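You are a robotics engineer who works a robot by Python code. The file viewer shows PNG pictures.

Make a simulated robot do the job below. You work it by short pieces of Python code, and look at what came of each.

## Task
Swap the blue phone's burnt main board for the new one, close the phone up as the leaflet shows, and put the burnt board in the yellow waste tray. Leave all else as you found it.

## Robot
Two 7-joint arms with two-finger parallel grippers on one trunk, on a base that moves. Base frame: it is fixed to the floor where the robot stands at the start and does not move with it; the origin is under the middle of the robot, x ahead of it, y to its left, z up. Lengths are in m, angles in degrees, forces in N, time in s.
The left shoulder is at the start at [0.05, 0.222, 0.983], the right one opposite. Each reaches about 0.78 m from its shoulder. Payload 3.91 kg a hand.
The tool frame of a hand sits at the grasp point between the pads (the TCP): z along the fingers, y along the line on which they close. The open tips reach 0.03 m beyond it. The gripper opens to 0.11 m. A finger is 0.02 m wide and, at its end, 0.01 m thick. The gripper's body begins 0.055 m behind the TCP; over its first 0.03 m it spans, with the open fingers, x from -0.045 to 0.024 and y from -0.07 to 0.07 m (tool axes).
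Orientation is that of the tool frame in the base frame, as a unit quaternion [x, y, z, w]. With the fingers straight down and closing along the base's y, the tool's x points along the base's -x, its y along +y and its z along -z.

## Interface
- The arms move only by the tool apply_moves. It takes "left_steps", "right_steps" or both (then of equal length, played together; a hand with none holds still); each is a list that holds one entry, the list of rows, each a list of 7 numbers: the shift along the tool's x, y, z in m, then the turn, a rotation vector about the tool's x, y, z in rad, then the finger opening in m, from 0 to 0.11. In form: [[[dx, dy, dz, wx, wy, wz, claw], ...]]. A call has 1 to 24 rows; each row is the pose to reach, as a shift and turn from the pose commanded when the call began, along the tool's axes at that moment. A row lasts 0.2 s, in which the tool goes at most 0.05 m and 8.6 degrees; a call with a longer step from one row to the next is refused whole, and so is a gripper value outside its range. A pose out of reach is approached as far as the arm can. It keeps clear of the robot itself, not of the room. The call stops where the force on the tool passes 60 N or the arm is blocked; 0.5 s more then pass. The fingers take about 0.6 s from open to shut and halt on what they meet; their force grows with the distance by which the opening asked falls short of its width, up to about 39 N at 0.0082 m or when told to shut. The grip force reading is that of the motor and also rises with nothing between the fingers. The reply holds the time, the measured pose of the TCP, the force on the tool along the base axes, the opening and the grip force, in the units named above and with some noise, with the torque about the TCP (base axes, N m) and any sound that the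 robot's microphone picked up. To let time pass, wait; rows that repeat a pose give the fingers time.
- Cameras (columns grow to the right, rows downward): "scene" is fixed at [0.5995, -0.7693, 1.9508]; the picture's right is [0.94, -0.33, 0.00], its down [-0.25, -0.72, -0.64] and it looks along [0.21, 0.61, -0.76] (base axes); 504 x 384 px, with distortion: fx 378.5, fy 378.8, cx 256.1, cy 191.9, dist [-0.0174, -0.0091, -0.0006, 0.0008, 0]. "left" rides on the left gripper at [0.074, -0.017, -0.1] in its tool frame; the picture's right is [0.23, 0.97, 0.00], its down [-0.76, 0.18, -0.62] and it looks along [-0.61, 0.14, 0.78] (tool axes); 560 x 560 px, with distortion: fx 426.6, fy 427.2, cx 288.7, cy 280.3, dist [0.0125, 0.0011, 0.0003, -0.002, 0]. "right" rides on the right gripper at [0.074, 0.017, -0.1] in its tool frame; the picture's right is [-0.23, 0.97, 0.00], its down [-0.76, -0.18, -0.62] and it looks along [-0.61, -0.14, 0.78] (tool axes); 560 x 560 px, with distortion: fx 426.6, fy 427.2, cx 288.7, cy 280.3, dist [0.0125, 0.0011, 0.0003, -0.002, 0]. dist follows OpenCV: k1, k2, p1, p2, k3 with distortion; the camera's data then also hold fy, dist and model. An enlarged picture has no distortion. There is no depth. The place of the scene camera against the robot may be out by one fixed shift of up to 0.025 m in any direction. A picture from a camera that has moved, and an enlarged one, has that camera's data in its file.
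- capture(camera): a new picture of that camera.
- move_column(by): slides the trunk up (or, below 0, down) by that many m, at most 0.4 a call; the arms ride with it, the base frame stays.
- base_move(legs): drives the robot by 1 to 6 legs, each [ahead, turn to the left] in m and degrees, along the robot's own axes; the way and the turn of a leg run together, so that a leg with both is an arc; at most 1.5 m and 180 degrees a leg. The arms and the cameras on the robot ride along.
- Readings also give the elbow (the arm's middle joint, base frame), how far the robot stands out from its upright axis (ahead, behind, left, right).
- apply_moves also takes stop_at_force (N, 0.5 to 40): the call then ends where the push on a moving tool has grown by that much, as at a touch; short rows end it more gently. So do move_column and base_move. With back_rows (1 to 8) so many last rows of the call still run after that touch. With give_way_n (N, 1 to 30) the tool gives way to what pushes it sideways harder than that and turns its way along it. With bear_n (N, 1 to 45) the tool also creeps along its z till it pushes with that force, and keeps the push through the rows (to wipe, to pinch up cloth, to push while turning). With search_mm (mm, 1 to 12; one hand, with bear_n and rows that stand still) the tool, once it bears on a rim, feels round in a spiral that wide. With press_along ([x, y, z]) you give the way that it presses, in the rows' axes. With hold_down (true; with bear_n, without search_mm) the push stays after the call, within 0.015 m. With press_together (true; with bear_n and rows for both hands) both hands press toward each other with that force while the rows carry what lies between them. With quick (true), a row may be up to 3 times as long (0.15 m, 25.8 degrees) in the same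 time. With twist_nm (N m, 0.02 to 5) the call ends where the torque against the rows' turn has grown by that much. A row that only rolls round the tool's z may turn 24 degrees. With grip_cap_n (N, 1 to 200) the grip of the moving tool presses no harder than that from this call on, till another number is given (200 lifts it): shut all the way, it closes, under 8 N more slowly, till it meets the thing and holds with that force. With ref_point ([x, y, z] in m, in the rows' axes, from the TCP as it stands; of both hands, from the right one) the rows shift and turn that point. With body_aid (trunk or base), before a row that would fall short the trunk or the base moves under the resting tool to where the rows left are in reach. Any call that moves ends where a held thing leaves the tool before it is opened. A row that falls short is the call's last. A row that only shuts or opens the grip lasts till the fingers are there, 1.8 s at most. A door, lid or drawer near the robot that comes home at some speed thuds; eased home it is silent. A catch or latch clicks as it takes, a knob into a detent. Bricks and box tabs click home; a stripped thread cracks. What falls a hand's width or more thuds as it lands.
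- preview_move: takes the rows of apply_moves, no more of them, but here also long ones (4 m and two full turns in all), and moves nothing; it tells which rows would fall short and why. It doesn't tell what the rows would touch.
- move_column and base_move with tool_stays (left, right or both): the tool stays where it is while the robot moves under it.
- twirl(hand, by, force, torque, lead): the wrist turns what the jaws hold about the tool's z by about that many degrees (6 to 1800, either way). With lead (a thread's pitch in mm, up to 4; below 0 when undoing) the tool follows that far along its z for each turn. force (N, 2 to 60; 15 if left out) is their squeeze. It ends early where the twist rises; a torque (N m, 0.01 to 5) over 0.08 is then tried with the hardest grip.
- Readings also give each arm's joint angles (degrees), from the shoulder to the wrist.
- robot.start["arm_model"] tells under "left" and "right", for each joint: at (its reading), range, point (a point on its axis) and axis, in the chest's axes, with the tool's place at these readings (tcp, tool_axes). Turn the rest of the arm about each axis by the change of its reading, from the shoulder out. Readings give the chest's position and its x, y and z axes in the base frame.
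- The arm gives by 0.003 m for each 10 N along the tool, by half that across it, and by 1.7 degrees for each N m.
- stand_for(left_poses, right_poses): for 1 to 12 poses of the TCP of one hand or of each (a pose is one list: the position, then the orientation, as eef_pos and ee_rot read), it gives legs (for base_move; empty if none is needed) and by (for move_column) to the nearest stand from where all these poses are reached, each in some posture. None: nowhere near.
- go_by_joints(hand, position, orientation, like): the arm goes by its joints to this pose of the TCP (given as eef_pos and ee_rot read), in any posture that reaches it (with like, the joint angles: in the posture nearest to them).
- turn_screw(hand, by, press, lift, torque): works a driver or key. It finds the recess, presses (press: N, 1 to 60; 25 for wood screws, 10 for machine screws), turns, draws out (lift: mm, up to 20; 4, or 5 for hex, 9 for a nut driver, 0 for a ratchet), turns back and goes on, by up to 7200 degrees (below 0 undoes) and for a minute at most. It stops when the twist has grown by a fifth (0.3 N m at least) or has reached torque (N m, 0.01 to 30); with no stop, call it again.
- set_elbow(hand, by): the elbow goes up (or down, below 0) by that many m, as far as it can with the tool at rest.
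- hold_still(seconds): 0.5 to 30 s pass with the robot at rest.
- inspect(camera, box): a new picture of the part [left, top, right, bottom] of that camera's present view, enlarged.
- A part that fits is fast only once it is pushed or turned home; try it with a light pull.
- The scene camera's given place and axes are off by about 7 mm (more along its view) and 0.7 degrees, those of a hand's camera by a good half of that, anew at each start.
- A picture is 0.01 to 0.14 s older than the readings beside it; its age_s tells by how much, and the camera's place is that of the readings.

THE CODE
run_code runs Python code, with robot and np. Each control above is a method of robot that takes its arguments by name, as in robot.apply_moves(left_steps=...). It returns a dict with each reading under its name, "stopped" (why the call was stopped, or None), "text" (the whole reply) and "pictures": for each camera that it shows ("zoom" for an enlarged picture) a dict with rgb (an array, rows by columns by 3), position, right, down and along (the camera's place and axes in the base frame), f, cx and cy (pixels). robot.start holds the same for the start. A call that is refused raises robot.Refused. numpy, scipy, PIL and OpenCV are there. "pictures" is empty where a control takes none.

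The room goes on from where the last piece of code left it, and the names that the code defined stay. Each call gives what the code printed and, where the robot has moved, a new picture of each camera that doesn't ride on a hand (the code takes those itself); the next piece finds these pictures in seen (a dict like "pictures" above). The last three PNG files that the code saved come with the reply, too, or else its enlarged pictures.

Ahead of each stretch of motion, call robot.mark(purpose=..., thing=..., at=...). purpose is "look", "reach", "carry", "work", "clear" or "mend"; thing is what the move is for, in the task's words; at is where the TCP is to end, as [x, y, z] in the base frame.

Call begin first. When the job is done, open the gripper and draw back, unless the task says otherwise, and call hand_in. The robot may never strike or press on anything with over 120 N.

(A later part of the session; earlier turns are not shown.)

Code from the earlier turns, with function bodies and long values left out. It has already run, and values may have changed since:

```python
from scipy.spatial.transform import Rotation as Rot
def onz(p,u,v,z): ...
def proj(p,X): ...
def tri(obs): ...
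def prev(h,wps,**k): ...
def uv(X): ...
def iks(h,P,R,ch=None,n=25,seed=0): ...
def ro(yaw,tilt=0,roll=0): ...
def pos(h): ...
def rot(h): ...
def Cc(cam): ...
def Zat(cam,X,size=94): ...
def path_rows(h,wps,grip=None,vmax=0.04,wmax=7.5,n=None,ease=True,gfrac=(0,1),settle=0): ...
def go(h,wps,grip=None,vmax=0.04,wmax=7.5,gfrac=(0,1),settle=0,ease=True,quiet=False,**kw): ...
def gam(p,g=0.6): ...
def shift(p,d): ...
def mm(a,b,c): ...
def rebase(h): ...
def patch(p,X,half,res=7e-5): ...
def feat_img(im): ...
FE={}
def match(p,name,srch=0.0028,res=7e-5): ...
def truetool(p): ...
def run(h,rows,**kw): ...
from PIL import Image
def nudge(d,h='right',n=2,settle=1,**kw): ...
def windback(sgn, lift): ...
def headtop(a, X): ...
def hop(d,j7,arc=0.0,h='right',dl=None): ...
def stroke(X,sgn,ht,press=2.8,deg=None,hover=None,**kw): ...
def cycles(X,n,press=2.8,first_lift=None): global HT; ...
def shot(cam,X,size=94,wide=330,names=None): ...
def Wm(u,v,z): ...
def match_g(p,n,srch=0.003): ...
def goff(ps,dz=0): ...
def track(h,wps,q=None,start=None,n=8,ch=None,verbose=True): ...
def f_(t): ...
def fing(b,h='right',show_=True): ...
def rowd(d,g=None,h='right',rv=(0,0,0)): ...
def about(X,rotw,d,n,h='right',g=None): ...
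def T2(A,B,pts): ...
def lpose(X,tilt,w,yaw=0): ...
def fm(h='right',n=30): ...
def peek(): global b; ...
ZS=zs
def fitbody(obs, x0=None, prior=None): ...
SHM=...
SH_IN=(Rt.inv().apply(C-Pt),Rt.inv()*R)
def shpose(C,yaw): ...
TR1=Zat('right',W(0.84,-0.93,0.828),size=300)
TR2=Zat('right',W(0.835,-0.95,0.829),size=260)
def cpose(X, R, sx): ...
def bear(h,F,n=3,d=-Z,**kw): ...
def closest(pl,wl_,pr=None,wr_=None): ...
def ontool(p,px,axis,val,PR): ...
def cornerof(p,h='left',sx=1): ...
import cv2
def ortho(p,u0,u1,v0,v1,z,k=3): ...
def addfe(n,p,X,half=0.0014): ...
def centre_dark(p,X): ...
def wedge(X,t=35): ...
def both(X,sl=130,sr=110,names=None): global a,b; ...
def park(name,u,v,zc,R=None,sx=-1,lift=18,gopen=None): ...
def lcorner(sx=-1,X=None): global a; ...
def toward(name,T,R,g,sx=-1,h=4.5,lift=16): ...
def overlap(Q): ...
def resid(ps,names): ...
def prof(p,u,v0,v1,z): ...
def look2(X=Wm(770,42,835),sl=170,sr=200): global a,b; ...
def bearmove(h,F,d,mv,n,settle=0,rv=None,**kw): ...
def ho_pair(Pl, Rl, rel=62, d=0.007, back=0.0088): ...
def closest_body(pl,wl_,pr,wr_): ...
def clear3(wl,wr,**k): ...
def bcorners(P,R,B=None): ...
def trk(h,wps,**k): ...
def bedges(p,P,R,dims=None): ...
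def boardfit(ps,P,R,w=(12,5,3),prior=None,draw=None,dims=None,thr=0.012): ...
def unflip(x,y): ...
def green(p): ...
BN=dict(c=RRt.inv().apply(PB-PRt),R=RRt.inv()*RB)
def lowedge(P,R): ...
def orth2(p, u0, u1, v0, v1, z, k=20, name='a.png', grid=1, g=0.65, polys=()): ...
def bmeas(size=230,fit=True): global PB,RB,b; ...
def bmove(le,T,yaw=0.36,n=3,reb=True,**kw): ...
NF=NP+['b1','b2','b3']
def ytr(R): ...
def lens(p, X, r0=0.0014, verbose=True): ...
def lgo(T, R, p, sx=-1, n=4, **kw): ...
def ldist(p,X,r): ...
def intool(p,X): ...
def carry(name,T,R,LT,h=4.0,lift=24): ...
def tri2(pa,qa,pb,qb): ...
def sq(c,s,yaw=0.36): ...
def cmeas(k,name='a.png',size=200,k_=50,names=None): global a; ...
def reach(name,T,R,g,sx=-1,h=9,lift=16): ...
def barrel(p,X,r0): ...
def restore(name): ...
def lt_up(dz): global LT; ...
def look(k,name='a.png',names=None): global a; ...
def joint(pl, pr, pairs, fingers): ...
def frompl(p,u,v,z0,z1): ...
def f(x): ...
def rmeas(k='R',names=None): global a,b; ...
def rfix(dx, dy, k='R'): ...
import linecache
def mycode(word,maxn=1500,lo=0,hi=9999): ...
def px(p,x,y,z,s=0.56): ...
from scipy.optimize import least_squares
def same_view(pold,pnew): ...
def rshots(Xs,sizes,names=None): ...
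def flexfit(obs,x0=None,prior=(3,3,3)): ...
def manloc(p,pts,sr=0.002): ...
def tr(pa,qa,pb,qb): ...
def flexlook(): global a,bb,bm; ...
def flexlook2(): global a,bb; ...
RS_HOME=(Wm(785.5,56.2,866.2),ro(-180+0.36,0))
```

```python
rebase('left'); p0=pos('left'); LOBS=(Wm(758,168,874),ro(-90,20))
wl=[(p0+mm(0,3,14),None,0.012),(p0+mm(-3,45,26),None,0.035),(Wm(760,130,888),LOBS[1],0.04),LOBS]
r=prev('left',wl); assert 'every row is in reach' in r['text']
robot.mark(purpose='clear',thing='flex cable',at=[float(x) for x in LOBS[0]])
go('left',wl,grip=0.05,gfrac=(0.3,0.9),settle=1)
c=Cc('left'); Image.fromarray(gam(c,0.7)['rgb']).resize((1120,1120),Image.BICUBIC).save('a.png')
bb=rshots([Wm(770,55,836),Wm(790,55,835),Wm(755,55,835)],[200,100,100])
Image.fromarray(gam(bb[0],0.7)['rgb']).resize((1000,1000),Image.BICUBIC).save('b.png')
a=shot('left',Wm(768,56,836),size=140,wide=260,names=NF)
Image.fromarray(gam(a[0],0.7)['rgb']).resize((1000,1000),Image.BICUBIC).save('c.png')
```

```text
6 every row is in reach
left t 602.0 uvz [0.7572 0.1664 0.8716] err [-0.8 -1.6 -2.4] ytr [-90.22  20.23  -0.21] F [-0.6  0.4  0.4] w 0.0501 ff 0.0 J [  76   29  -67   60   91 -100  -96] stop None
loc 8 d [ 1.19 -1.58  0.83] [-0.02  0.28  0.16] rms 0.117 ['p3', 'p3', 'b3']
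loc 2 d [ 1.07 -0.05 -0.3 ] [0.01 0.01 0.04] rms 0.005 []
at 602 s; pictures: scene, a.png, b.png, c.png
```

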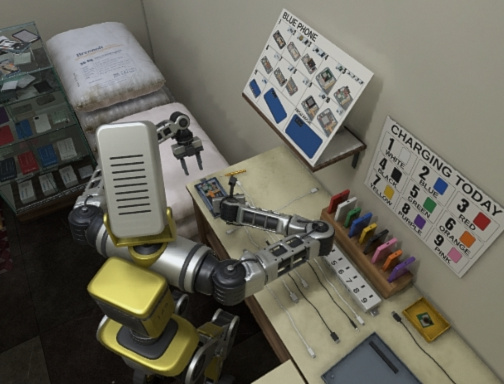

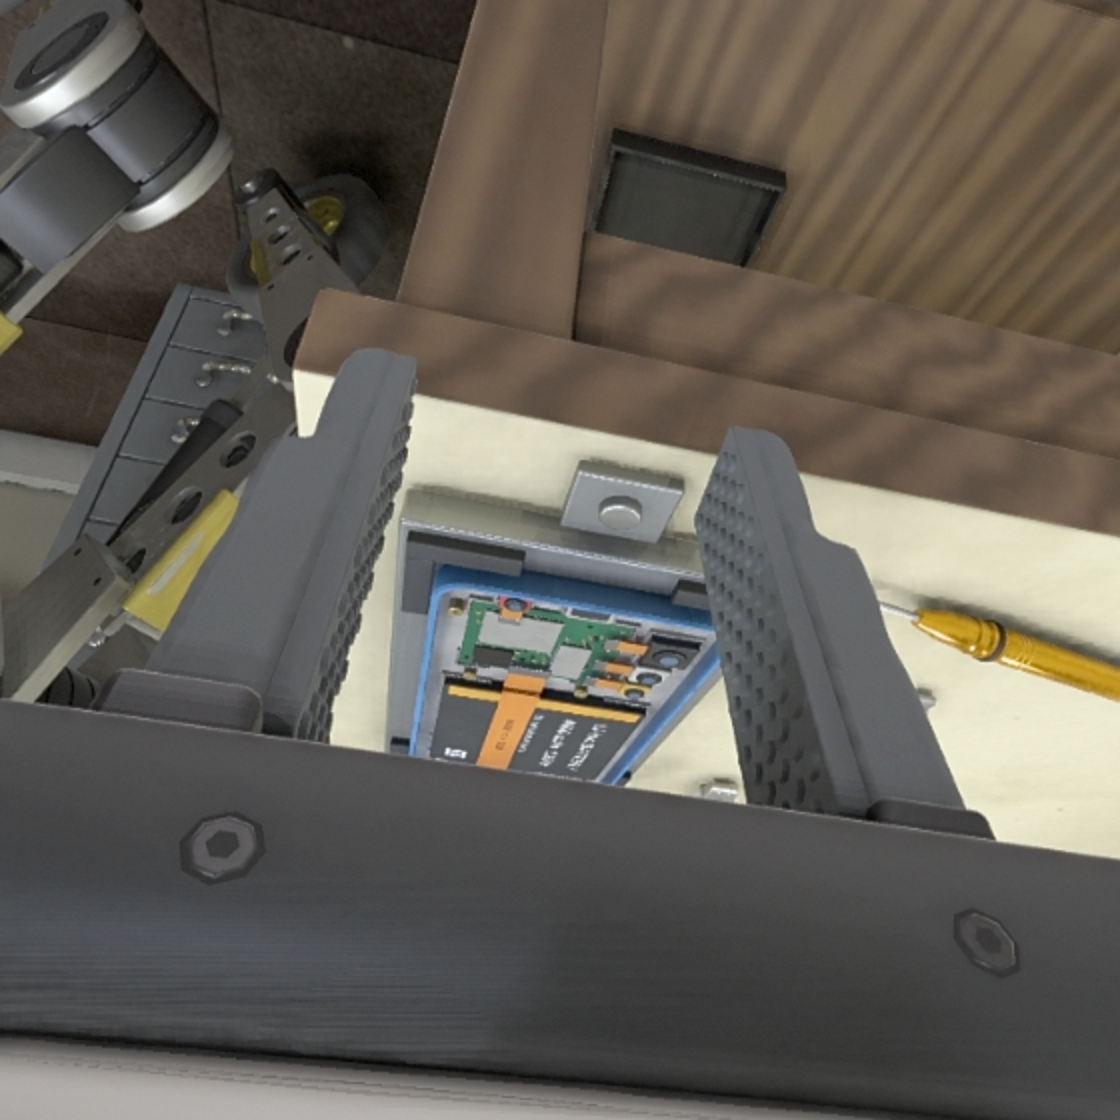

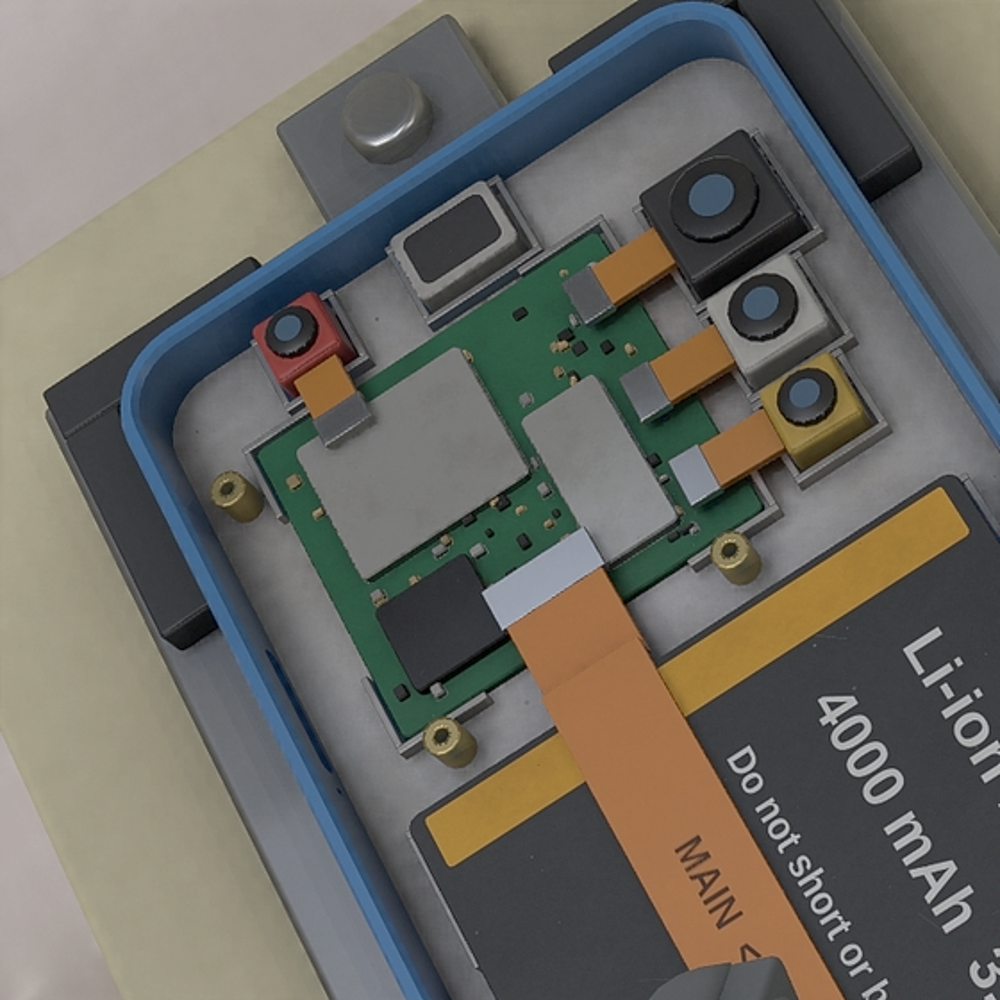

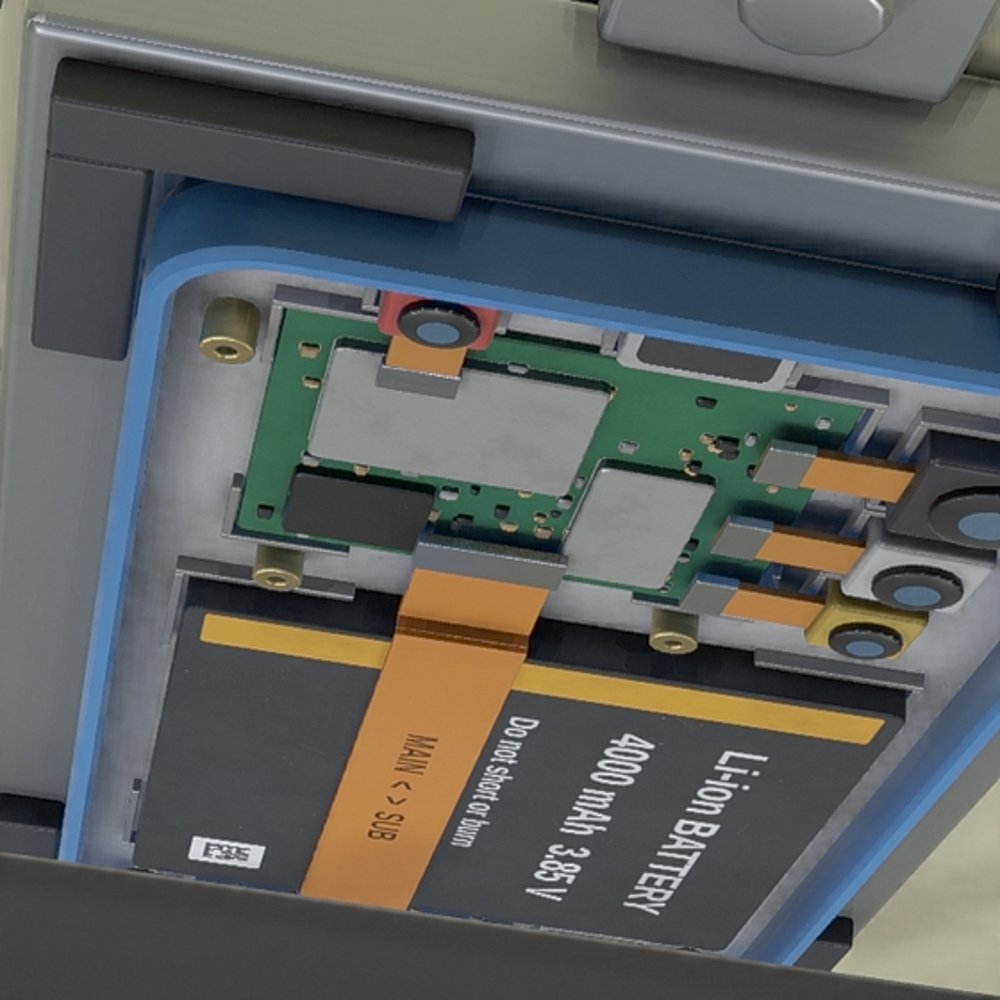

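```python
Xs=[Wm(752,78,836),Wm(760,33,836),Wm(795,38,836),Wm(798,66,836),Wm(775,82,836),Wm(785,12,836)]
RB_=rshots(Xs,[94]*6,names=[n for n in NF if n not in('b1','b2','b3','p3')])
def best(ps,X):
    return min(ps,key=lambda p:np.abs(proj(p,X)-280).max())
ims=[]
for X in [(745.83,74.11,835.65),(753.81,35.67,835.65),(786.76,35.88,835.65)]:
    p=best(RB_,Wm(*X)); ims.append(orth2(p,X[0]-3,X[0]+3,X[1]-3,X[1]+3,X[2],k=60,name=None,g=0.7,polys=[([(X[0]+r_*np.cos(t),X[1]+r_*np.sin(t)) for t in np.linspace(0,6.28,40)],'red') for r_ in(0.92,1.8)]))
o=Image.new('RGB',(1080,360))
for i,im in enumerate(ims): o.paste(im,(360*i,0))
o.save('a.png')
print({k:(uv(FE[k][0])*1000).round(2).tolist() for k in FE})
```

```text
no features
{'y1': [806.74, 28.33, 836.6], 'y3': [748.58, 21.93, 836.6], 'y4': [806.91, 22.29, 836.6], 't0': [799.0, 12.5, 836.6], 't1': [798.5, 3.0, 836.6], 't2': [798.5, -6.0, 836.6], 't3': [798.5, -15.0, 836.6], 't4': [788.5, 12.5, 836.6], 't5': [788.5, 3.0, 836.6], 't6': [788.5, -6.0, 836.6], 't7': [788.5, -15.0, 836.6], 't8': [758.5, -29.0, 836.6], 't9': [753.5, -29.0, 836.6], 't10': [758.5, -34.0, 836.6], 't11': [753.5, -34.0, 836.6], 'e0': [782.8, 82.6, 835.2], 'e1': [773.9, 82.6, 835.2], 'e2': [782.8, 87.6, 835.2], 'e3': [773.9, 87.6, 835.2], 'b1': [745.83, 74.11, 835.65], 'b2': [753.81, 35.67, 835.65], 'b3': [786.76, 35.88, 835.65], 'y2': [748.5, 28.1, 836.6], 'd0': [779.3, 14.0, 836.6], 'd1': [779.3, 7.0, 836.6], 'd2': [779.3, -0.0, 836.6], 'd3': [779.3, -8.0, 836.6], 'c0': [773.2, 74.8, 834.3], 'c1': [753.4, 74.7, 834.3], 'c2': [783.6, 63.0, 834.3], 'p0': [795.8, 77.0, 833.8], 'p1': [795.9, 62.2, 833.8], 'p2': [795.8, 49.8, 833.8], 'p3': [795.8, 39.8, 833.8], 'p4': [809.6, 77.0, 833.8], 'p5': [807.3, 50.3, 833.8], 'p6': [805.4, 39.8, 833.8], 'p7': [807.3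, 62.0, 833.8], 'q0': [795.8, 77.2, 833.8], 'q1': [810.1, 77.2, 833.8], 'q2': [810.1, 63.0, 833.8], 'q3': [792.2, 78.6, 833.8], 'q4': [792.2, 69.6, 833.8], 'q5': [782.6, 78.7, 833.8], 'q6': [785.2, 79.9, 833.8], 'q7': [785.2, 90.0, 833.8], 'q8': [792.3, 38.3, 833.8], 'w0': [935.6, 35.9, 822.7], 'w1': [938.8, 35.9, 822.7], 'w2': [962.2, 31.9, 822.7], 'w3': [962.2, 37.3, 822.7], 'w4': [965.5, 31.9, 822.7], 'w5': [965.5, 37.3, 822.7], 'w6': [973.4, 28.5, 823.2], 'w7': [985.7, 28.5, 823.2], 'w8': [985.7, 40.7, 823.2], 'm0': [962.3, 31.7, 822.7], 'm1': [962.3, 37.3, 822.7], 'm2': [965.6, 31.8, 822.7], 'm3': [965.6, 37.2, 822.7], 'm4': [973.5, 28.4, 823.2], 'm5': [985.8, 28.4, 823.2], 'm6': [985.8, 40.6, 823.2], 'm7': [973.5, 40.6, 823.2], 'r0': [809.5, 29.7, 833.8], 'r1': [806.7, 27.9, 836.6], 'r2': [806.7, 21.9, 836.6], 'r3': [788.1, 63.1, 833.6], 'r4': [783.7, 62.4, 834.3], 'r5': [785.6, 59.2, 835.5], 'r6': [816.2, 65.3, 833.8], 'r7': [810.4, 62.8, 833.8], 'r8': [809.5, 12.6, 833.8], 's0': [780.3, 75.0, 833.7], 's1': [786.1, 76.4, 833.6], 's2': [782.6, 79.0, 833.8], 's3': [771.8, 80.0, 833.8], 's4': [789.0, 75.0, 833.7], 's5': [783.3, 68.5, 833.7], 's6': [788.0, 63.5, 833.7], 's7': [754.7, 80.4, 833.8], 's8': [748.7, 80.0, 833.8], 's9': [783.8, 82.3, 835.2], 's10': [774.5, 82.3, 835.2], 'sw0': [803.0, 70.0, 837.3], 'sw1': [801.6, 56.0, 837.3], 'sw2': [800.7, 44.5, 837.3], 'sw3': [792.2, 78.6, 833.8], 'u1': [753.5, -45.2, 833.8], 'u2': [789.0, -45.1, 833.8], 'u3': [778.8, -48.2, 833.8], 'u4': [761.4, -45.2, 833.8], 'u5': [781.2, -45.1, 833.8]}
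at 602 s; pictures: a.png
```

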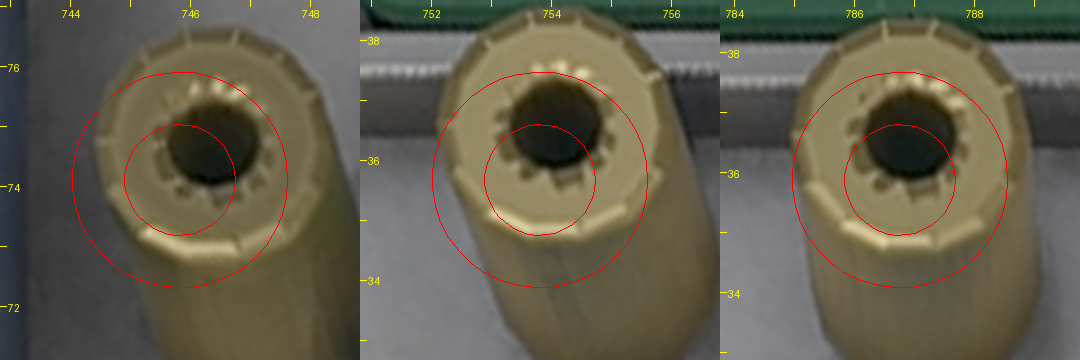

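```python
def darkc(p,X,half=1.3,k=50):
    x=np.array(X,float)
    for it in range(3):
        im=np.array(orth2(p,x[0]-half,x[0]+half,x[1]-half,x[1]+half,x[2],k=k,name=None,g=0.7,grid=1000)).astype(float).mean(2)
        yy,xx=np.indices(im.shape); n=(im.shape[0]-1)/2; rr=np.hypot(xx-n,yy-n)/k
        lo=np.percentile(im[rr<0.4],50); hi=np.percentile(im[(rr>1.05)&(rr<1.3)],50); m=(im<(lo+hi)/2)&(rr<1.05)
        x[0]+=(xx[m].mean()-n)/k; x[1]-=(yy[m].mean()-n)/k
    return x
BOSS={'1':(745.83,74.11,835.65),'2':(753.81,35.67,835.65),'3':(786.76,35.88,835.65)}
raw=[darkc(best(RB_,Wm(*X)),X) for X in [(746.35,74.75,835.65),(754.05,36.57,835.65),(786.95,36.58,835.65)]]; print(np.round(raw,2))
obs=[(best(RB_,Wm(*X)),Wm(*BOSS[k]),*proj(best(RB_,Wm(*X)),Wm(*X))) for k,X in zip('123',raw)]
# turn about the vertical free, tilt held
def locfit(obs,sp=0.0015,st=0.15,sy=0.6,sig=0.5):
    def f(d): return np.r_[np.concatenate([(proj(shift(p,d),X)-[x,y])/sig for p,X,x,y in obs]),d[:3]/sp,np.degrees(d[3:])/np.array([st,st,sy])]
    s=least_squares(f,np.zeros(6),x_scale=1e-3); r_=s.fun[:-6].reshape(-1,2)*sig
    print('d',(uv(s.x[:3])*1000).round(2),np.degrees(s.x[3:]).round(2),'px res',np.abs(r_).max(1).round(1)); return s.x
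dR=locfit(obs); RB2=[shift(p,dR) for p in RB_]
BOSS={k:tuple(darkc(best(RB2,Wm(*X)),X)) for k,X in BOSS.items()}; print({k:np.round(v,2).tolist() for k,v in BOSS.items()})
LA=[Zat('left',Wm(*X),size=94) for X in [(756,60,836),(790,50,836)]]
rawl=[darkc(best(LA,Wm(*X)),X) for X in [tuple(px(a[0],*q,835.65)) for q in[(226,350),(277,578),(673,643)]]] if False else None
for i,p in enumerate(LA): Image.fromarray(gam(p,0.7)['rgb']).resize((1000,1000),Image.BICUBIC).save('ab'[i]+'.png')
W_=shift(Zat('right',Wm(777,50,836),size=220),dR); orth2(W_,738,818,0,96,836.6,k=11,name='c.png',g=0.6,grid=2)
```

```text
[[746.4   74.68 835.65]
 [754.08  36.53 835.65]
 [786.93  36.58 835.65]]
d [ 0.72 -1.64  0.35] [0.14 0.07 0.29] px res [0.3 0.4 0.2]
{'1': [745.84, 74.08, 835.65], '2': [753.78, 35.69, 835.65], '3': [786.78, 35.89, 835.65]}
at 602 s; pictures: a.png, b.png, c.png
```

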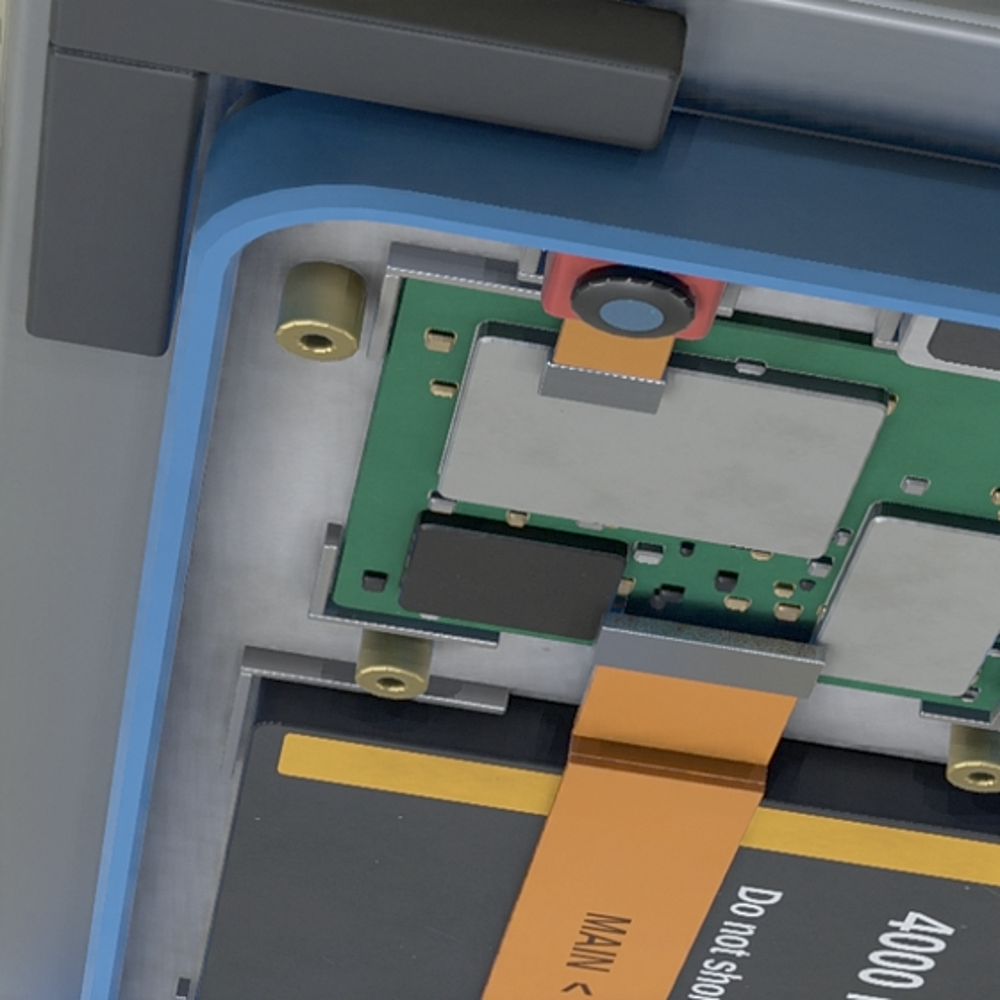

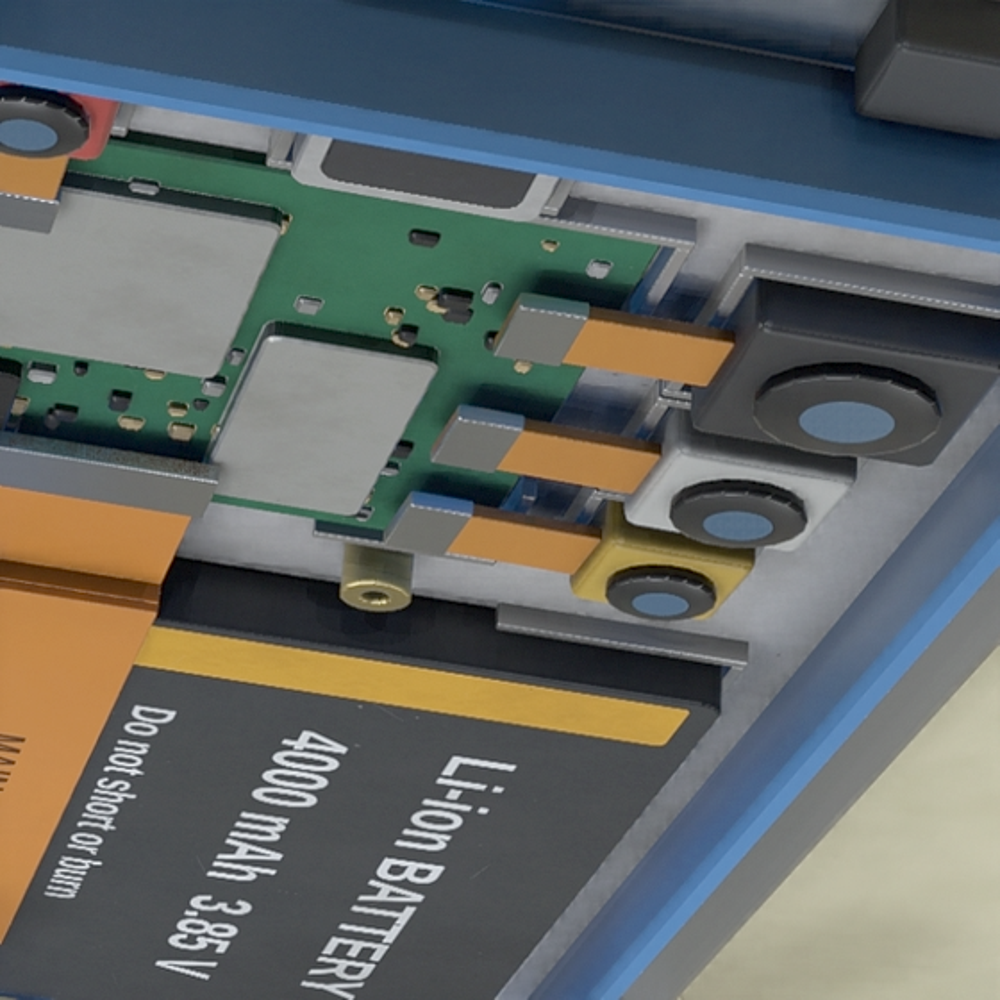

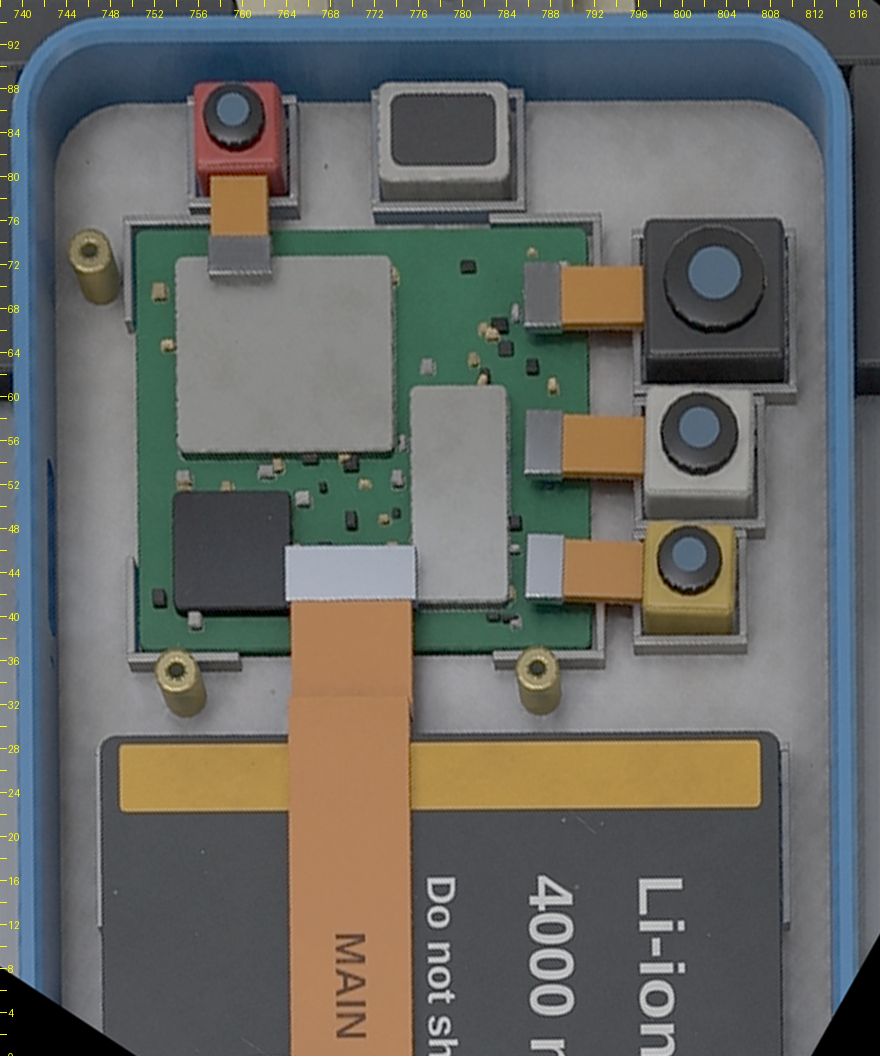

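```python
def P1(q): return (q[0]*.56-.5,q[1]*.56-.5)
obs=[(LA[0],Wm(*BOSS['1']),*P1((311.5,341))),(LA[0],Wm(*BOSS['2']),*P1((388.5,682))),(LA[0],Wm(*BOSS['3']),*P1((976,776))),(LA[1],Wm(*BOSS['3']),*P1((374.5,597)))]
dL=locfit(obs); LA2=[shift(p,dL) for p in LA]
def bluec(p,X,half=3.0,k=30):
    x=np.array(X,float)
    for it in range(3):
        im=np.array(orth2(p,x[0]-half,x[0]+half,x[1]-half,x[1]+half,x[2],k=k,name=None,g=0.7,grid=1000)).astype(float); s_=im[...,2]-im[...,0]
        yy,xx=np.indices(s_.shape); n=(s_.shape[0]-1)/2; rr=np.hypot(xx-n,yy-n)/k
        m=(s_>0.55*np.median(s_[rr<0.6]))&(rr<half-0.2)
        nl,lab=cv2.connectedComponents(m.astype(np.uint8)); m=lab==lab[int(n),int(n)]
        x[0]+=(xx[m].mean()-n)/k; x[1]-=(yy[m].mean()-n)/k
    return x
LENS={}
for k,X in dict(R=(759.3,85.3,837.4),M=(803.1,70.5,837.4),W=(801.7,56,837.4),Y=(800.8,44.6,837.4)).items():
    pr_,pl_=best(RB2,Wm(*X)),best(LA2,Wm(*X)); xr=bluec(pr_,X); xl=bluec(pl_,X)
    T=tri([(pr_,*proj(pr_,Wm(*xr))),(pl_,*proj(pl_,Wm(*xl)))]); T=T[0] if isinstance(T,tuple) else T
    LENS[k]=uv(T)*1000; print(k,xr.round(2),xl.round(2),LENS[k].round(2))
for k,X in dict(ya=(748.9,28.3,836.6),yb=(748.9,22.3,836.6),yc=(807.1,28.7,836.6),yd=(807.1,22.7,836.6),L=(797.5,15,836.6),f=(788,14.5,836.6),D=(778,15,836.6)).items():
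    addfe('k'+k,best(RB2,Wm(*X)),Wm(*X),0.002); m=match(best(LA2,Wm(*X)),'k'+k)
    if m: print(k,round(m[0],2),(uv(onz(best(LA2,Wm(*X)),*m[1],0.8366))*1000-X).round(2))
```

```text
d [ 0.22  0.2  -0.51] [-0.02 -0.02  0.19] px res [0.1 0.1 1.4 1.4]
R [759.37  85.12 837.4 ] [759.62  85.36 837.4 ] [759.5   85.19 837.33]
M [802.98  70.36 837.4 ] [803.19  70.7  837.4 ] [803.11  70.51 837.3 ]
W [801.59  56.36 837.4 ] [801.78  56.68 837.4 ] [801.71  56.49 837.31]
Y [800.7   44.83 837.4 ] [800.85  45.17 837.4 ] [800.8   44.95 837.3 ]
ya 0.4 [0.01 0.41 0.  ]
yb 0.78 [-0.08  0.4   0.  ]
yc 0.5 [0.04 0.62 0.  ]
yd 0.83 [-0.01  0.61  0.  ]
L 0.97 [0.01 0.61 0.  ]
f 0.94 [0.  0.6 0. ]
D 0.95 [0.02 0.59 0.  ]
at 602 s; pictures: none, as the robot has not moved
```

```python
NSR=[];NSL=[]
pts={k:(tuple(v),0.003 if k=='M' else 0.0024) for k,v in LENS.items()}
pts.update({k:((X[0],X[1]+0.12,836.42),0.002) for k,X in dict(ya=(748.9,28.3),yb=(748.9,22.3),yc=(807.1,28.7),yd=(807.1,22.7),L=(797.5,15),L2=(798,6),f=(788,14.5),f2=(788,6),D=(778,15),D2=(778,7)).items()})
for k,(X,hf) in pts.items():
    addfe('R'+k,best(RB2,Wm(*X)),Wm(*X),hf); NSR.append('R'+k)
    p=best(LA2,Wm(*X))
    if np.abs(proj(p,Wm(*X))-280).max()<250: addfe('L'+k,p,Wm(*X),hf); NSL.append('L'+k)
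for k,X in dict(j1=(765,100,833),j2=(733.5,70,833),j3=(740.5,90.5,838.3)).items(): pass
print(NSL)
rebase('right'); p0=pos('right'); RN=ro(-175,0)
PSH=Wm(864,-924,829); PG=PSH+Rot.from_euler('z',5,degrees=True).apply(mm(18.5,0,0)); PG[2]=0.8573
wr=[(p0+mm(12,-30,22),ro(-118,-46),0.035),(Wm(868,-250,930),ro(-150,-20),0.049),(Wm(905,-500,932),ro(-172,0),0.049),(Wm(897,-770,925),RN,0.049),(PG+mm(1,8,45),RN,0.045),(PG+mm(0,0,26),RN,0.02)]
qs=trk('right',wr+[(PG,RN)]); print(len(path_rows('right',wr,vmax=0.049)))
```

```text
['LR', 'LM', 'LW', 'LY', 'Lya', 'Lyb', 'Lyc', 'Lyd', 'LL', 'LL2', 'Lf', 'Lf2', 'LD', 'LD2']
right [ 0.81  -0.093  0.909] J [  86   41  -95  132 -141   71   76] err 0.0 elb [ 0.91 -0.45  1.06] wr [ 0.75 -0.21  1.04]
right [ 0.868 -0.25   0.93 ] J [  95   62  -88  135 -104   89   79] err 0.0 elb [ 0.89 -0.56  1.09] wr [ 0.81 -0.28  1.11]
right [ 0.905 -0.5    0.932] J [ 96 108 -85 126 -85 100  48] err 0.0 elb [ 0.73 -0.72  1.07] wr [ 0.9  -0.5   1.12]
right [ 0.897 -0.77   0.925] J [ 95 130 -84  93 -93 100  -6] err 0.0 elb [ 0.61 -0.75  1.07] wr [ 0.9  -0.77  1.11]
right [ 0.883 -0.914  0.902] J [ 94 123 -86  55 -96  95 -37] err 0.0 elb [ 0.65 -0.74  1.07] wr [ 0.88 -0.91  1.09]
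right [ 0.882 -0.922  0.883] J [ 96 122 -90  51 -96  92 -39] err 0.0 elb [ 0.66 -0.74  1.06] wr [ 0.88 -0.92  1.07]
right [ 0.882 -0.922  0.857] J [ 99 122 -95  51 -96  89 -39] err 0.0 elb [ 0.66 -0.74  1.05] wr [ 0.88 -0.92  1.05]
26
at 602 s; pictures: none, as the robot has not moved
```

```python
print([j['range'] for j in robot.start['arm_model']['right']['joints']] if 'joints' in robot.start['arm_model']['right'] else robot.start['arm_model']['right'].keys())
rows=path_rows('right',wr,0.060,0.049,7.5,ease=False); print(len(rows))
r=prev('right',wr[:4])
```

```text
dict_keys(['at', 'range', 'point', 'axis', 'slides', 'tcp', 'tool_axes'])
25
20 every row is in reach
at 602 s; pictures: scene
```

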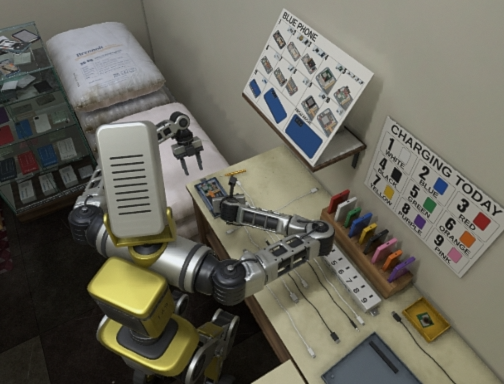

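```python
wr=[(p0+mm(14,-42,22),ro(-119,-46),0.049),(Wm(868,-250,930),ro(-150,-20),0.049),(Wm(905,-500,932),ro(-172,0),0.049),(Wm(897,-770,922),RN,0.049),(PG+mm(0,4,30),RN,0.049)]
n=len(path_rows('right',wr,0.058)); print(n)
robot.mark(purpose='reach',thing='shield with its three screws',at=[float(x) for x in PG])
if n<=24:
    go('right',wr,grip=0.058)
else:
    go('right',wr[:4],grip=0.058); go('right',wr[4:])
pz=Zat('right',PSH,size=230)
Image.fromarray(gam(pz,0.65)['rgb']).resize((1000,1000),Image.BICUBIC).save('a.png')
```

```text
24
right t 607.4 uvz [ 0.8831 -0.9167  0.8838] err [ 0.7  1.7 -3.5] ytr [-174.83    0.26   -0.17] F [-0.5  0.6  0.7] w 0.0582 ff 0.0 J [ 93 123 -90  53 -92  91 -38] stop None
at 607 s; pictures: scene, a.png
```

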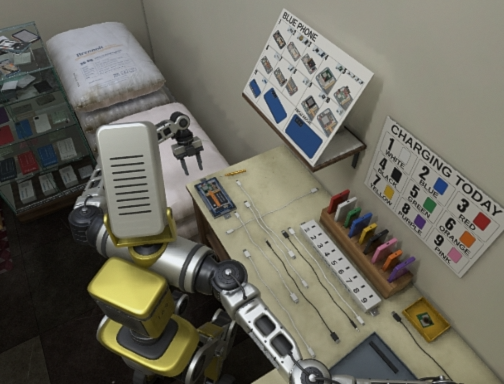

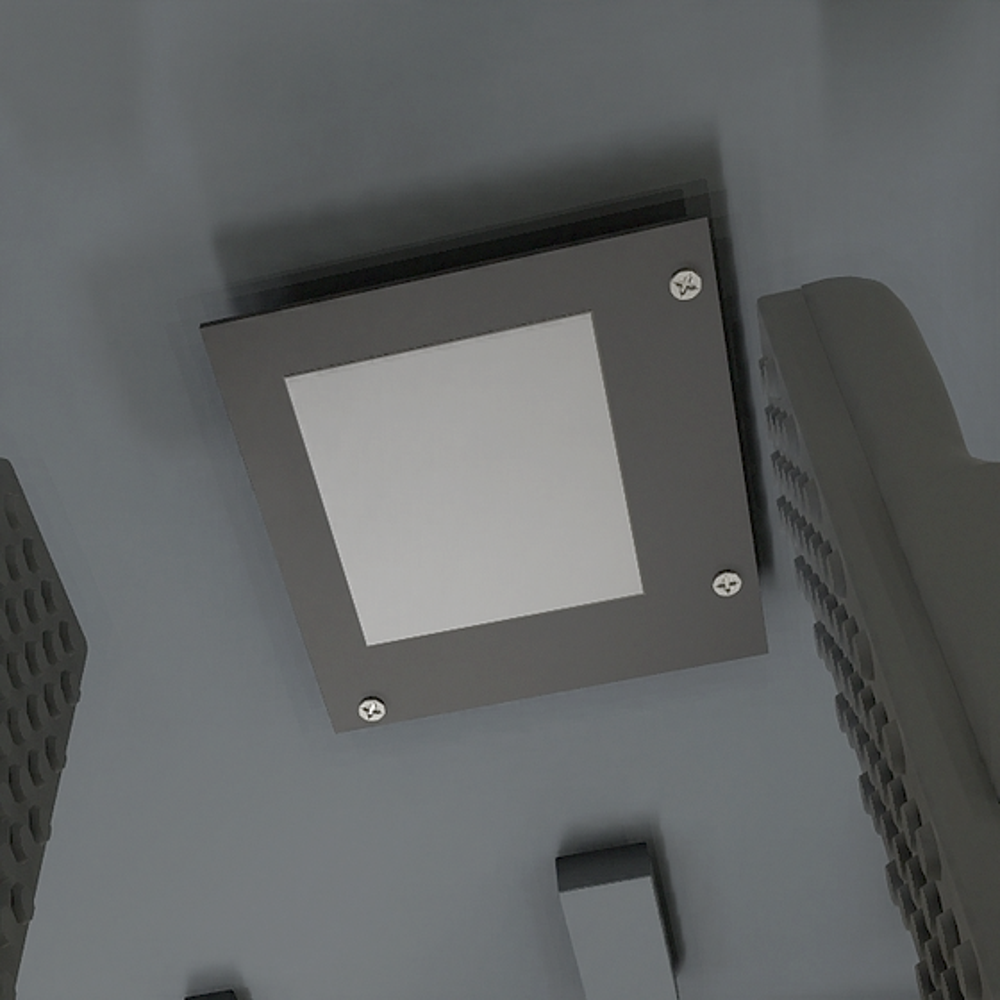

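```python
print({k:(uv(v)*1000).round(2).tolist() for k,v in SHM.items()})
def shfit(p,pxs,C0,yaw0=0,prior=None):
    C,R=fitbody([(p,SHM[k],*P1(v)) for k,v in pxs.items()],np.r_[C0,0,0,np.radians(yaw0)],prior)
    Pt,Rt=truetool(p); print('centre',(uv(C)*1000).round(2),'rot',np.degrees(uv(R.as_rotvec())).round(2),'in tool',(Rt.inv().apply(C-Pt)*1000).round(2))
    print('  res',{k:((proj(p,C+R.apply(SHM[k]))-P1(v))).round(1).tolist() for k,v in pxs.items()})
    return C,R
pxs={'sh1':(200,329),'sh4':(708,217),'sh3':(767,653),'sh2':(335,733),'g1':(285,378),'g4':(591,312),'g3':(644,594),'g2':(367,645),'scr1':(372,709),'scr2':(726,583),'scr3':(686,285)}
C,R=shfit(pz,pxs,PSH,5)
```

```text
{'sh1': [24.27, 23.29, 0.0], 'sh2': [-24.53, 23.01, 0.0], 'sh3': [-24.27, -23.29, 0.0], 'sh4': [24.53, -23.01, 0.0], 'g1': [17.96, 17.16, 0.15], 'g2': [-13.91, 16.93, 0.15], 'g3': [-13.76, -11.98, 0.15], 'g4': [18.05, -11.79, 0.15], 'scr1': [-21.71, 18.01, 0.8], 'scr2': [-13.91, -20.4, 0.8], 'scr3': [19.18, -20.21, 0.8]}
rms px 0.6
centre [ 864.2  -924.02  829.25] rot [0.34 0.18 4.55] in tool [-19.27   5.77  54.62]
  res {'sh1': [0.4, 0.0], 'sh4': [-0.3, 1.1], 'sh3': [-0.4, 0.0], 'sh2': [-0.6, 0.0], 'g1': [-0.7, -0.7], 'g4': [0.9, -0.0], 'g3': [0.1, -0.6], 'g2': [-0.5, 0.5], 'scr1': [0.7, 0.2], 'scr2': [1.3, -0.4], 'scr3': [-0.8, -0.2]}
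at 607 s; pictures: none, as the robot has not moved
```

```python
print(SH_IN[0]*1000,BN['c']*1000)
RN=ro(-175.12,0); PGt=C+Rot.from_euler('z',4.88,degrees=True).apply(mm(19.3,0,28.1))
Pt,Rt=truetool(pz); d=PGt-Pt; print(uv(d)*1000, ytr(Rt))
rebase('right'); p0=pos('right'); Rc_=RN*Rt.inv()*rot('right')
go('right',[(p0+d+mm(0,0,7),Rc_,0.010),(p0+d+mm(0,0,1.2),Rc_,0.004)],grip=0.054,settle=1)
pz=Zat('right',C,size=270)
Image.fromarray(gam(pz,0.65)['rgb']).resize((1000,1000),Image.BICUBIC).save('a.png')
print({k:((proj(pz,C+R.apply(SHM[k]))+.5)/.56).round().tolist() for k in SHM})
```

```text
[-4.5006 -0.0155 28.1825] [12.3613 -0.1062 28.0471]
[  0.3001  -5.6987 -26.4508] [-174.8    0.3   -0.2]
right t 608.6 uvz [ 0.883  -0.9239  0.8594] err [-0.4 -1.5  0.9] ytr [-175.42   -0.13    0.04] F [ 0.1  1.1 -0.5] w 0.0543 ff 0.1 J [ 95 122 -95  50 -92  88 -39] stop None
{'sh1': [208.0, 351.0], 'sh2': [353.0, 709.0], 'sh3': [757.0, 635.0], 'sh4': [689.0, 246.0], 'g1': [290.0, 393.0], 'g2': [380.0, 632.0], 'g3': [640.0, 583.0], 'g4': [582.0, 332.0], 'scr1': [389.0, 689.0], 'scr2': [719.0, 573.0], 'scr3': [669.0, 306.0]}
at 609 s; pictures: scene, a.png
```

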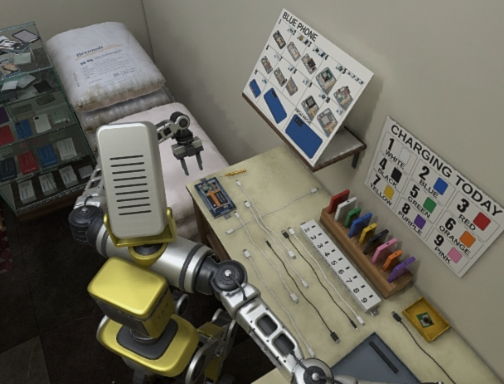

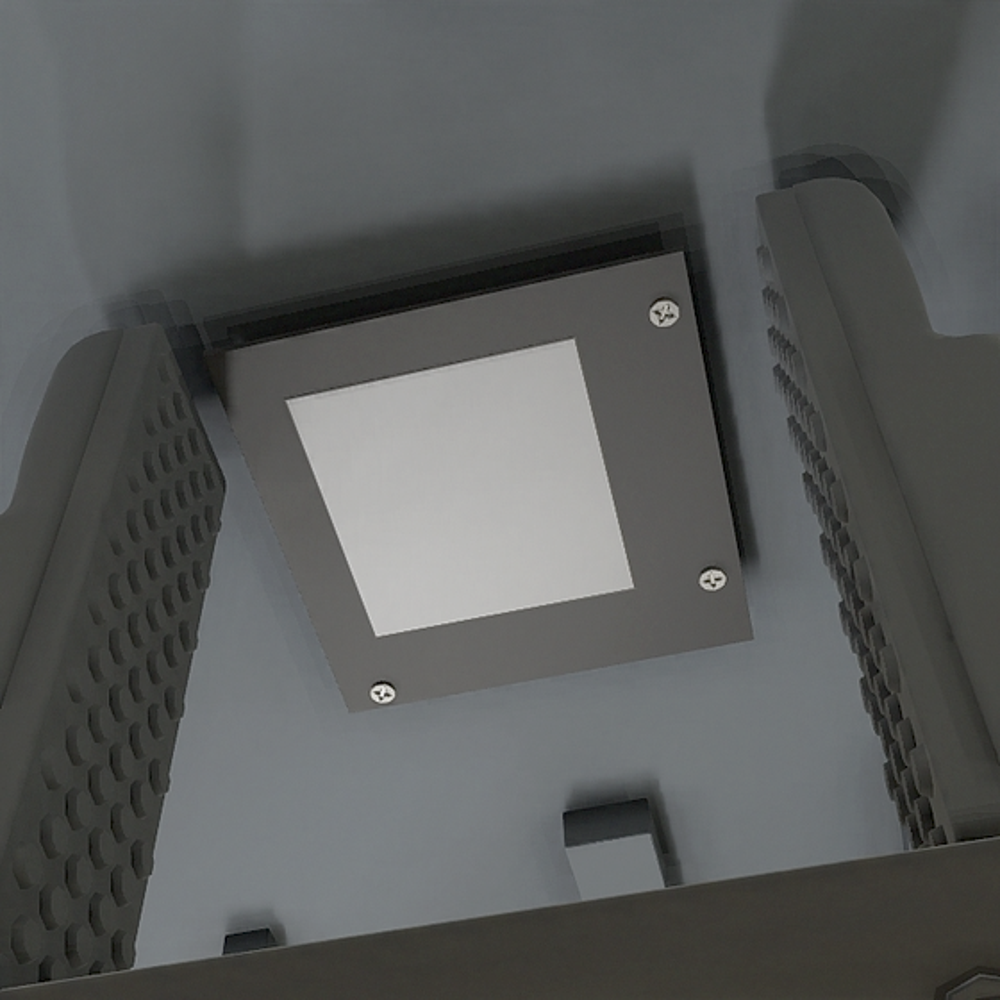

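```python
pxs={'sh1':(204,356),'sh4':(683,252),'sh3':(753,638),'sh2':(349,713),'g1':(286,400),'g4':(575,339),'g3':(634,587),'g2':(376,636),'scr1':(383,693),'scr2':(712,579),'scr3':(664,313)}
C,R=shfit(pz,pxs,C,5)
Pt,Rt=truetool(pz); print(ytr(Rt), np.degrees((Rt.inv()*R).as_euler('xyz')))
```

```text
rms px 0.5
centre [ 863.51 -923.39  829.09] rot [0.42 0.11 4.48] in tool [-19.5   -2.06  30.26]
  res {'sh1': [0.1, 0.6], 'sh4': [-0.1, 0.4], 'sh3': [-0.8, 0.5], 'sh2': [-0.2, -0.2], 'g1': [-0.4, -0.5], 'g4': [0.8, -0.6], 'g3': [0.4, 0.3], 'g2': [-0.5, 0.3], 'scr1': [0.6, -0.2], 'scr2': [0.9, -0.6], 'scr3': [-0.7, 0.0]}
[-175.4   -0.1    0. ] [-179.5863   -0.3065   10.3989]
at 609 s; pictures: none, as the robot has not moved
```

```python
r=nudge(mm(-0.15,1.6,-1.8),'right',n=2,settle=1)
# follow the shield's points from picture to picture by patches
SHT={}
def shtemplates(p,C,R):
    for k in ('sh3','sh2','g1','g2','g3','g4','sh1','sh4'):
        X=C+R.apply(SHM[k]); SHT[k]=feat_img(patch(p,X,0.0012))
def shtrack(p,C,R,keys=('sh3','sh2','g1','g2','g3','g4','sh4'),srch=0.003,thr=0.6):
    o={}
    for k in keys:
        FE['_t']=(C+R.apply(SHM[k]),SHT[k],0.0012); m=match(p,'_t',srch)
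        if m and m[0]>thr: o[k]=tuple((m[1]+.5)/.56)
    FE.pop('_t'); return o
shtemplates(pz,C,R)
pz=Zat('right',C,size=270)
Image.fromarray(gam(pz,0.65)['rgb']).resize((1000,1000),Image.BICUBIC).save('a.png')
o=shtrack(pz,C,R); print({k:np.round(v).tolist() for k,v in o.items()}); C,R=shfit(pz,o,C,5)
```

```text
right t 609.4 uvz [ 0.8825 -0.9226  0.8584] err [-0.8 -1.8  1.7] ytr [-175.48   -0.1     0.05] F [ 0.9 -0.6 -0.1] w 0.0543 ff 0.0 J [ 96 122 -95  51 -92  88 -39] stop None
  M [0.0, 0.01, 0.01]
{'sh3': [755.0, 637.0], 'sh2': [350.0, 711.0], 'g1': [287.0, 396.0], 'g2': [377.0, 635.0], 'g3': [638.0, 585.0], 'g4': [580.0, 334.0], 'sh4': [688.0, 249.0]}
rms px 0.05
centre [ 863.19 -923.12  828.85] rot [0.4  0.14 4.46] in tool [-19.31  -0.98  29.52]
  res {'sh3': [0.0, -0.0], 'sh2': [-0.1, 0.0], 'g1': [0.0, 0.0], 'g2': [0.0, -0.0], 'g3': [0.1, 0.0], 'g4': [0.1, 0.0], 'sh4': [-0.1, -0.0]}
at 609 s; pictures: scene, a.png
```

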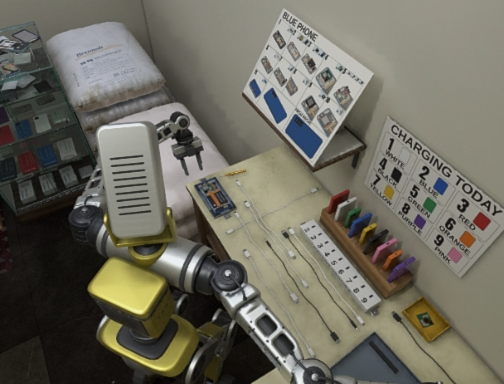

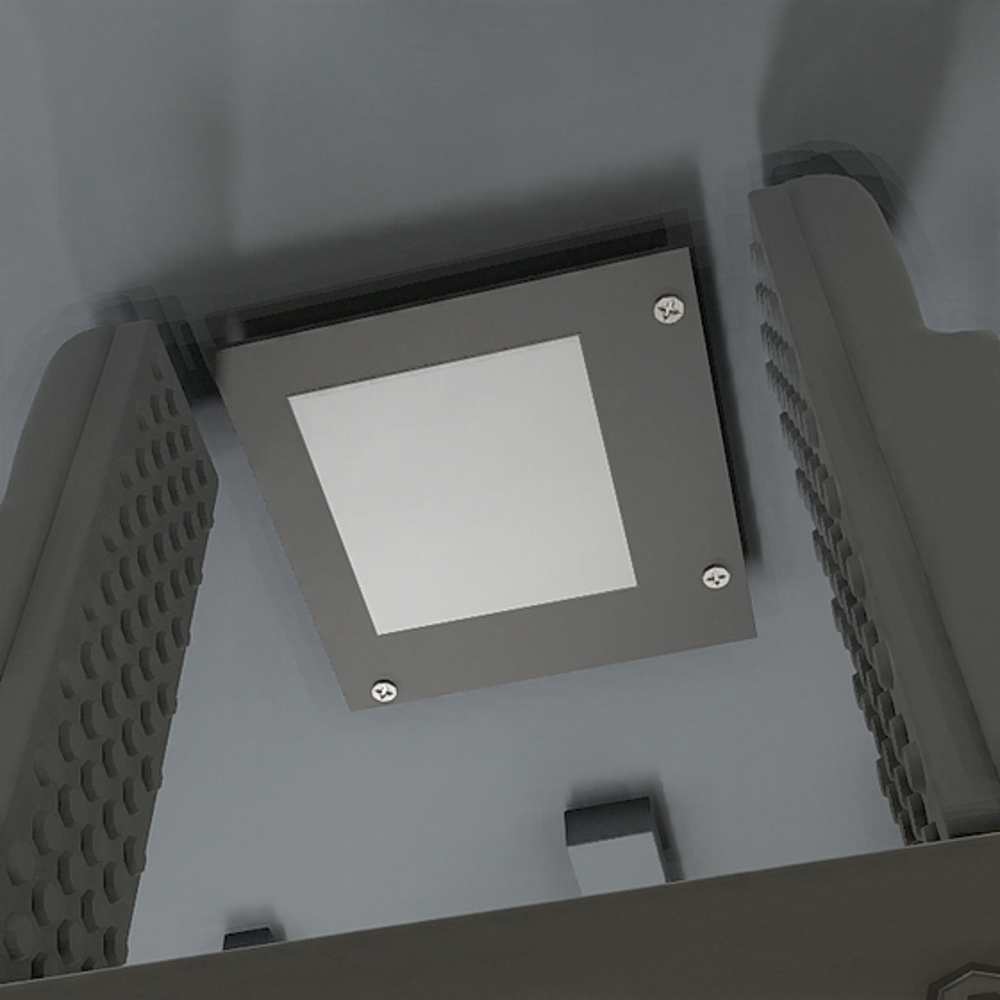

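```python
rows=[rowd(mm(0,0.4,-0.55),0.054),rowd(mm(0,0.8,-1.1),0.051),rowd(mm(0,0.8,-1.1),0.051)]
r=run('right',rows)
pz=Zat('right',C,size=270)
o=shtrack(pz,C,R); C,R=shfit(pz,o,C,5)
```

```text
right t 610.1 uvz [ 0.8832 -0.9228  0.8579] err [-0.  -2.8  2.3] ytr [-175.37   -0.09    0.15] F [ 1.1 -0.2  0.1] w 0.0509 ff 0.0 J [ 96 122 -96  51 -92  87 -39] stop None
  M [-0.02, -0.03, 0.03]
rms px 0.04
centre [ 864.74 -924.17  829.82] rot [0.29 0.1  4.52] in tool [-18.59  -0.2   28.06]
  res {'sh3': [-0.0, 0.0], 'sh2': [-0.0, 0.0], 'g1': [-0.0, 0.0], 'g2': [0.0, -0.1], 'g3': [0.0, -0.0], 'g4': [0.0, 0.1], 'sh4': [0.0, -0.0]}
at 610 s; pictures: scene, 2726_zoom.png
```

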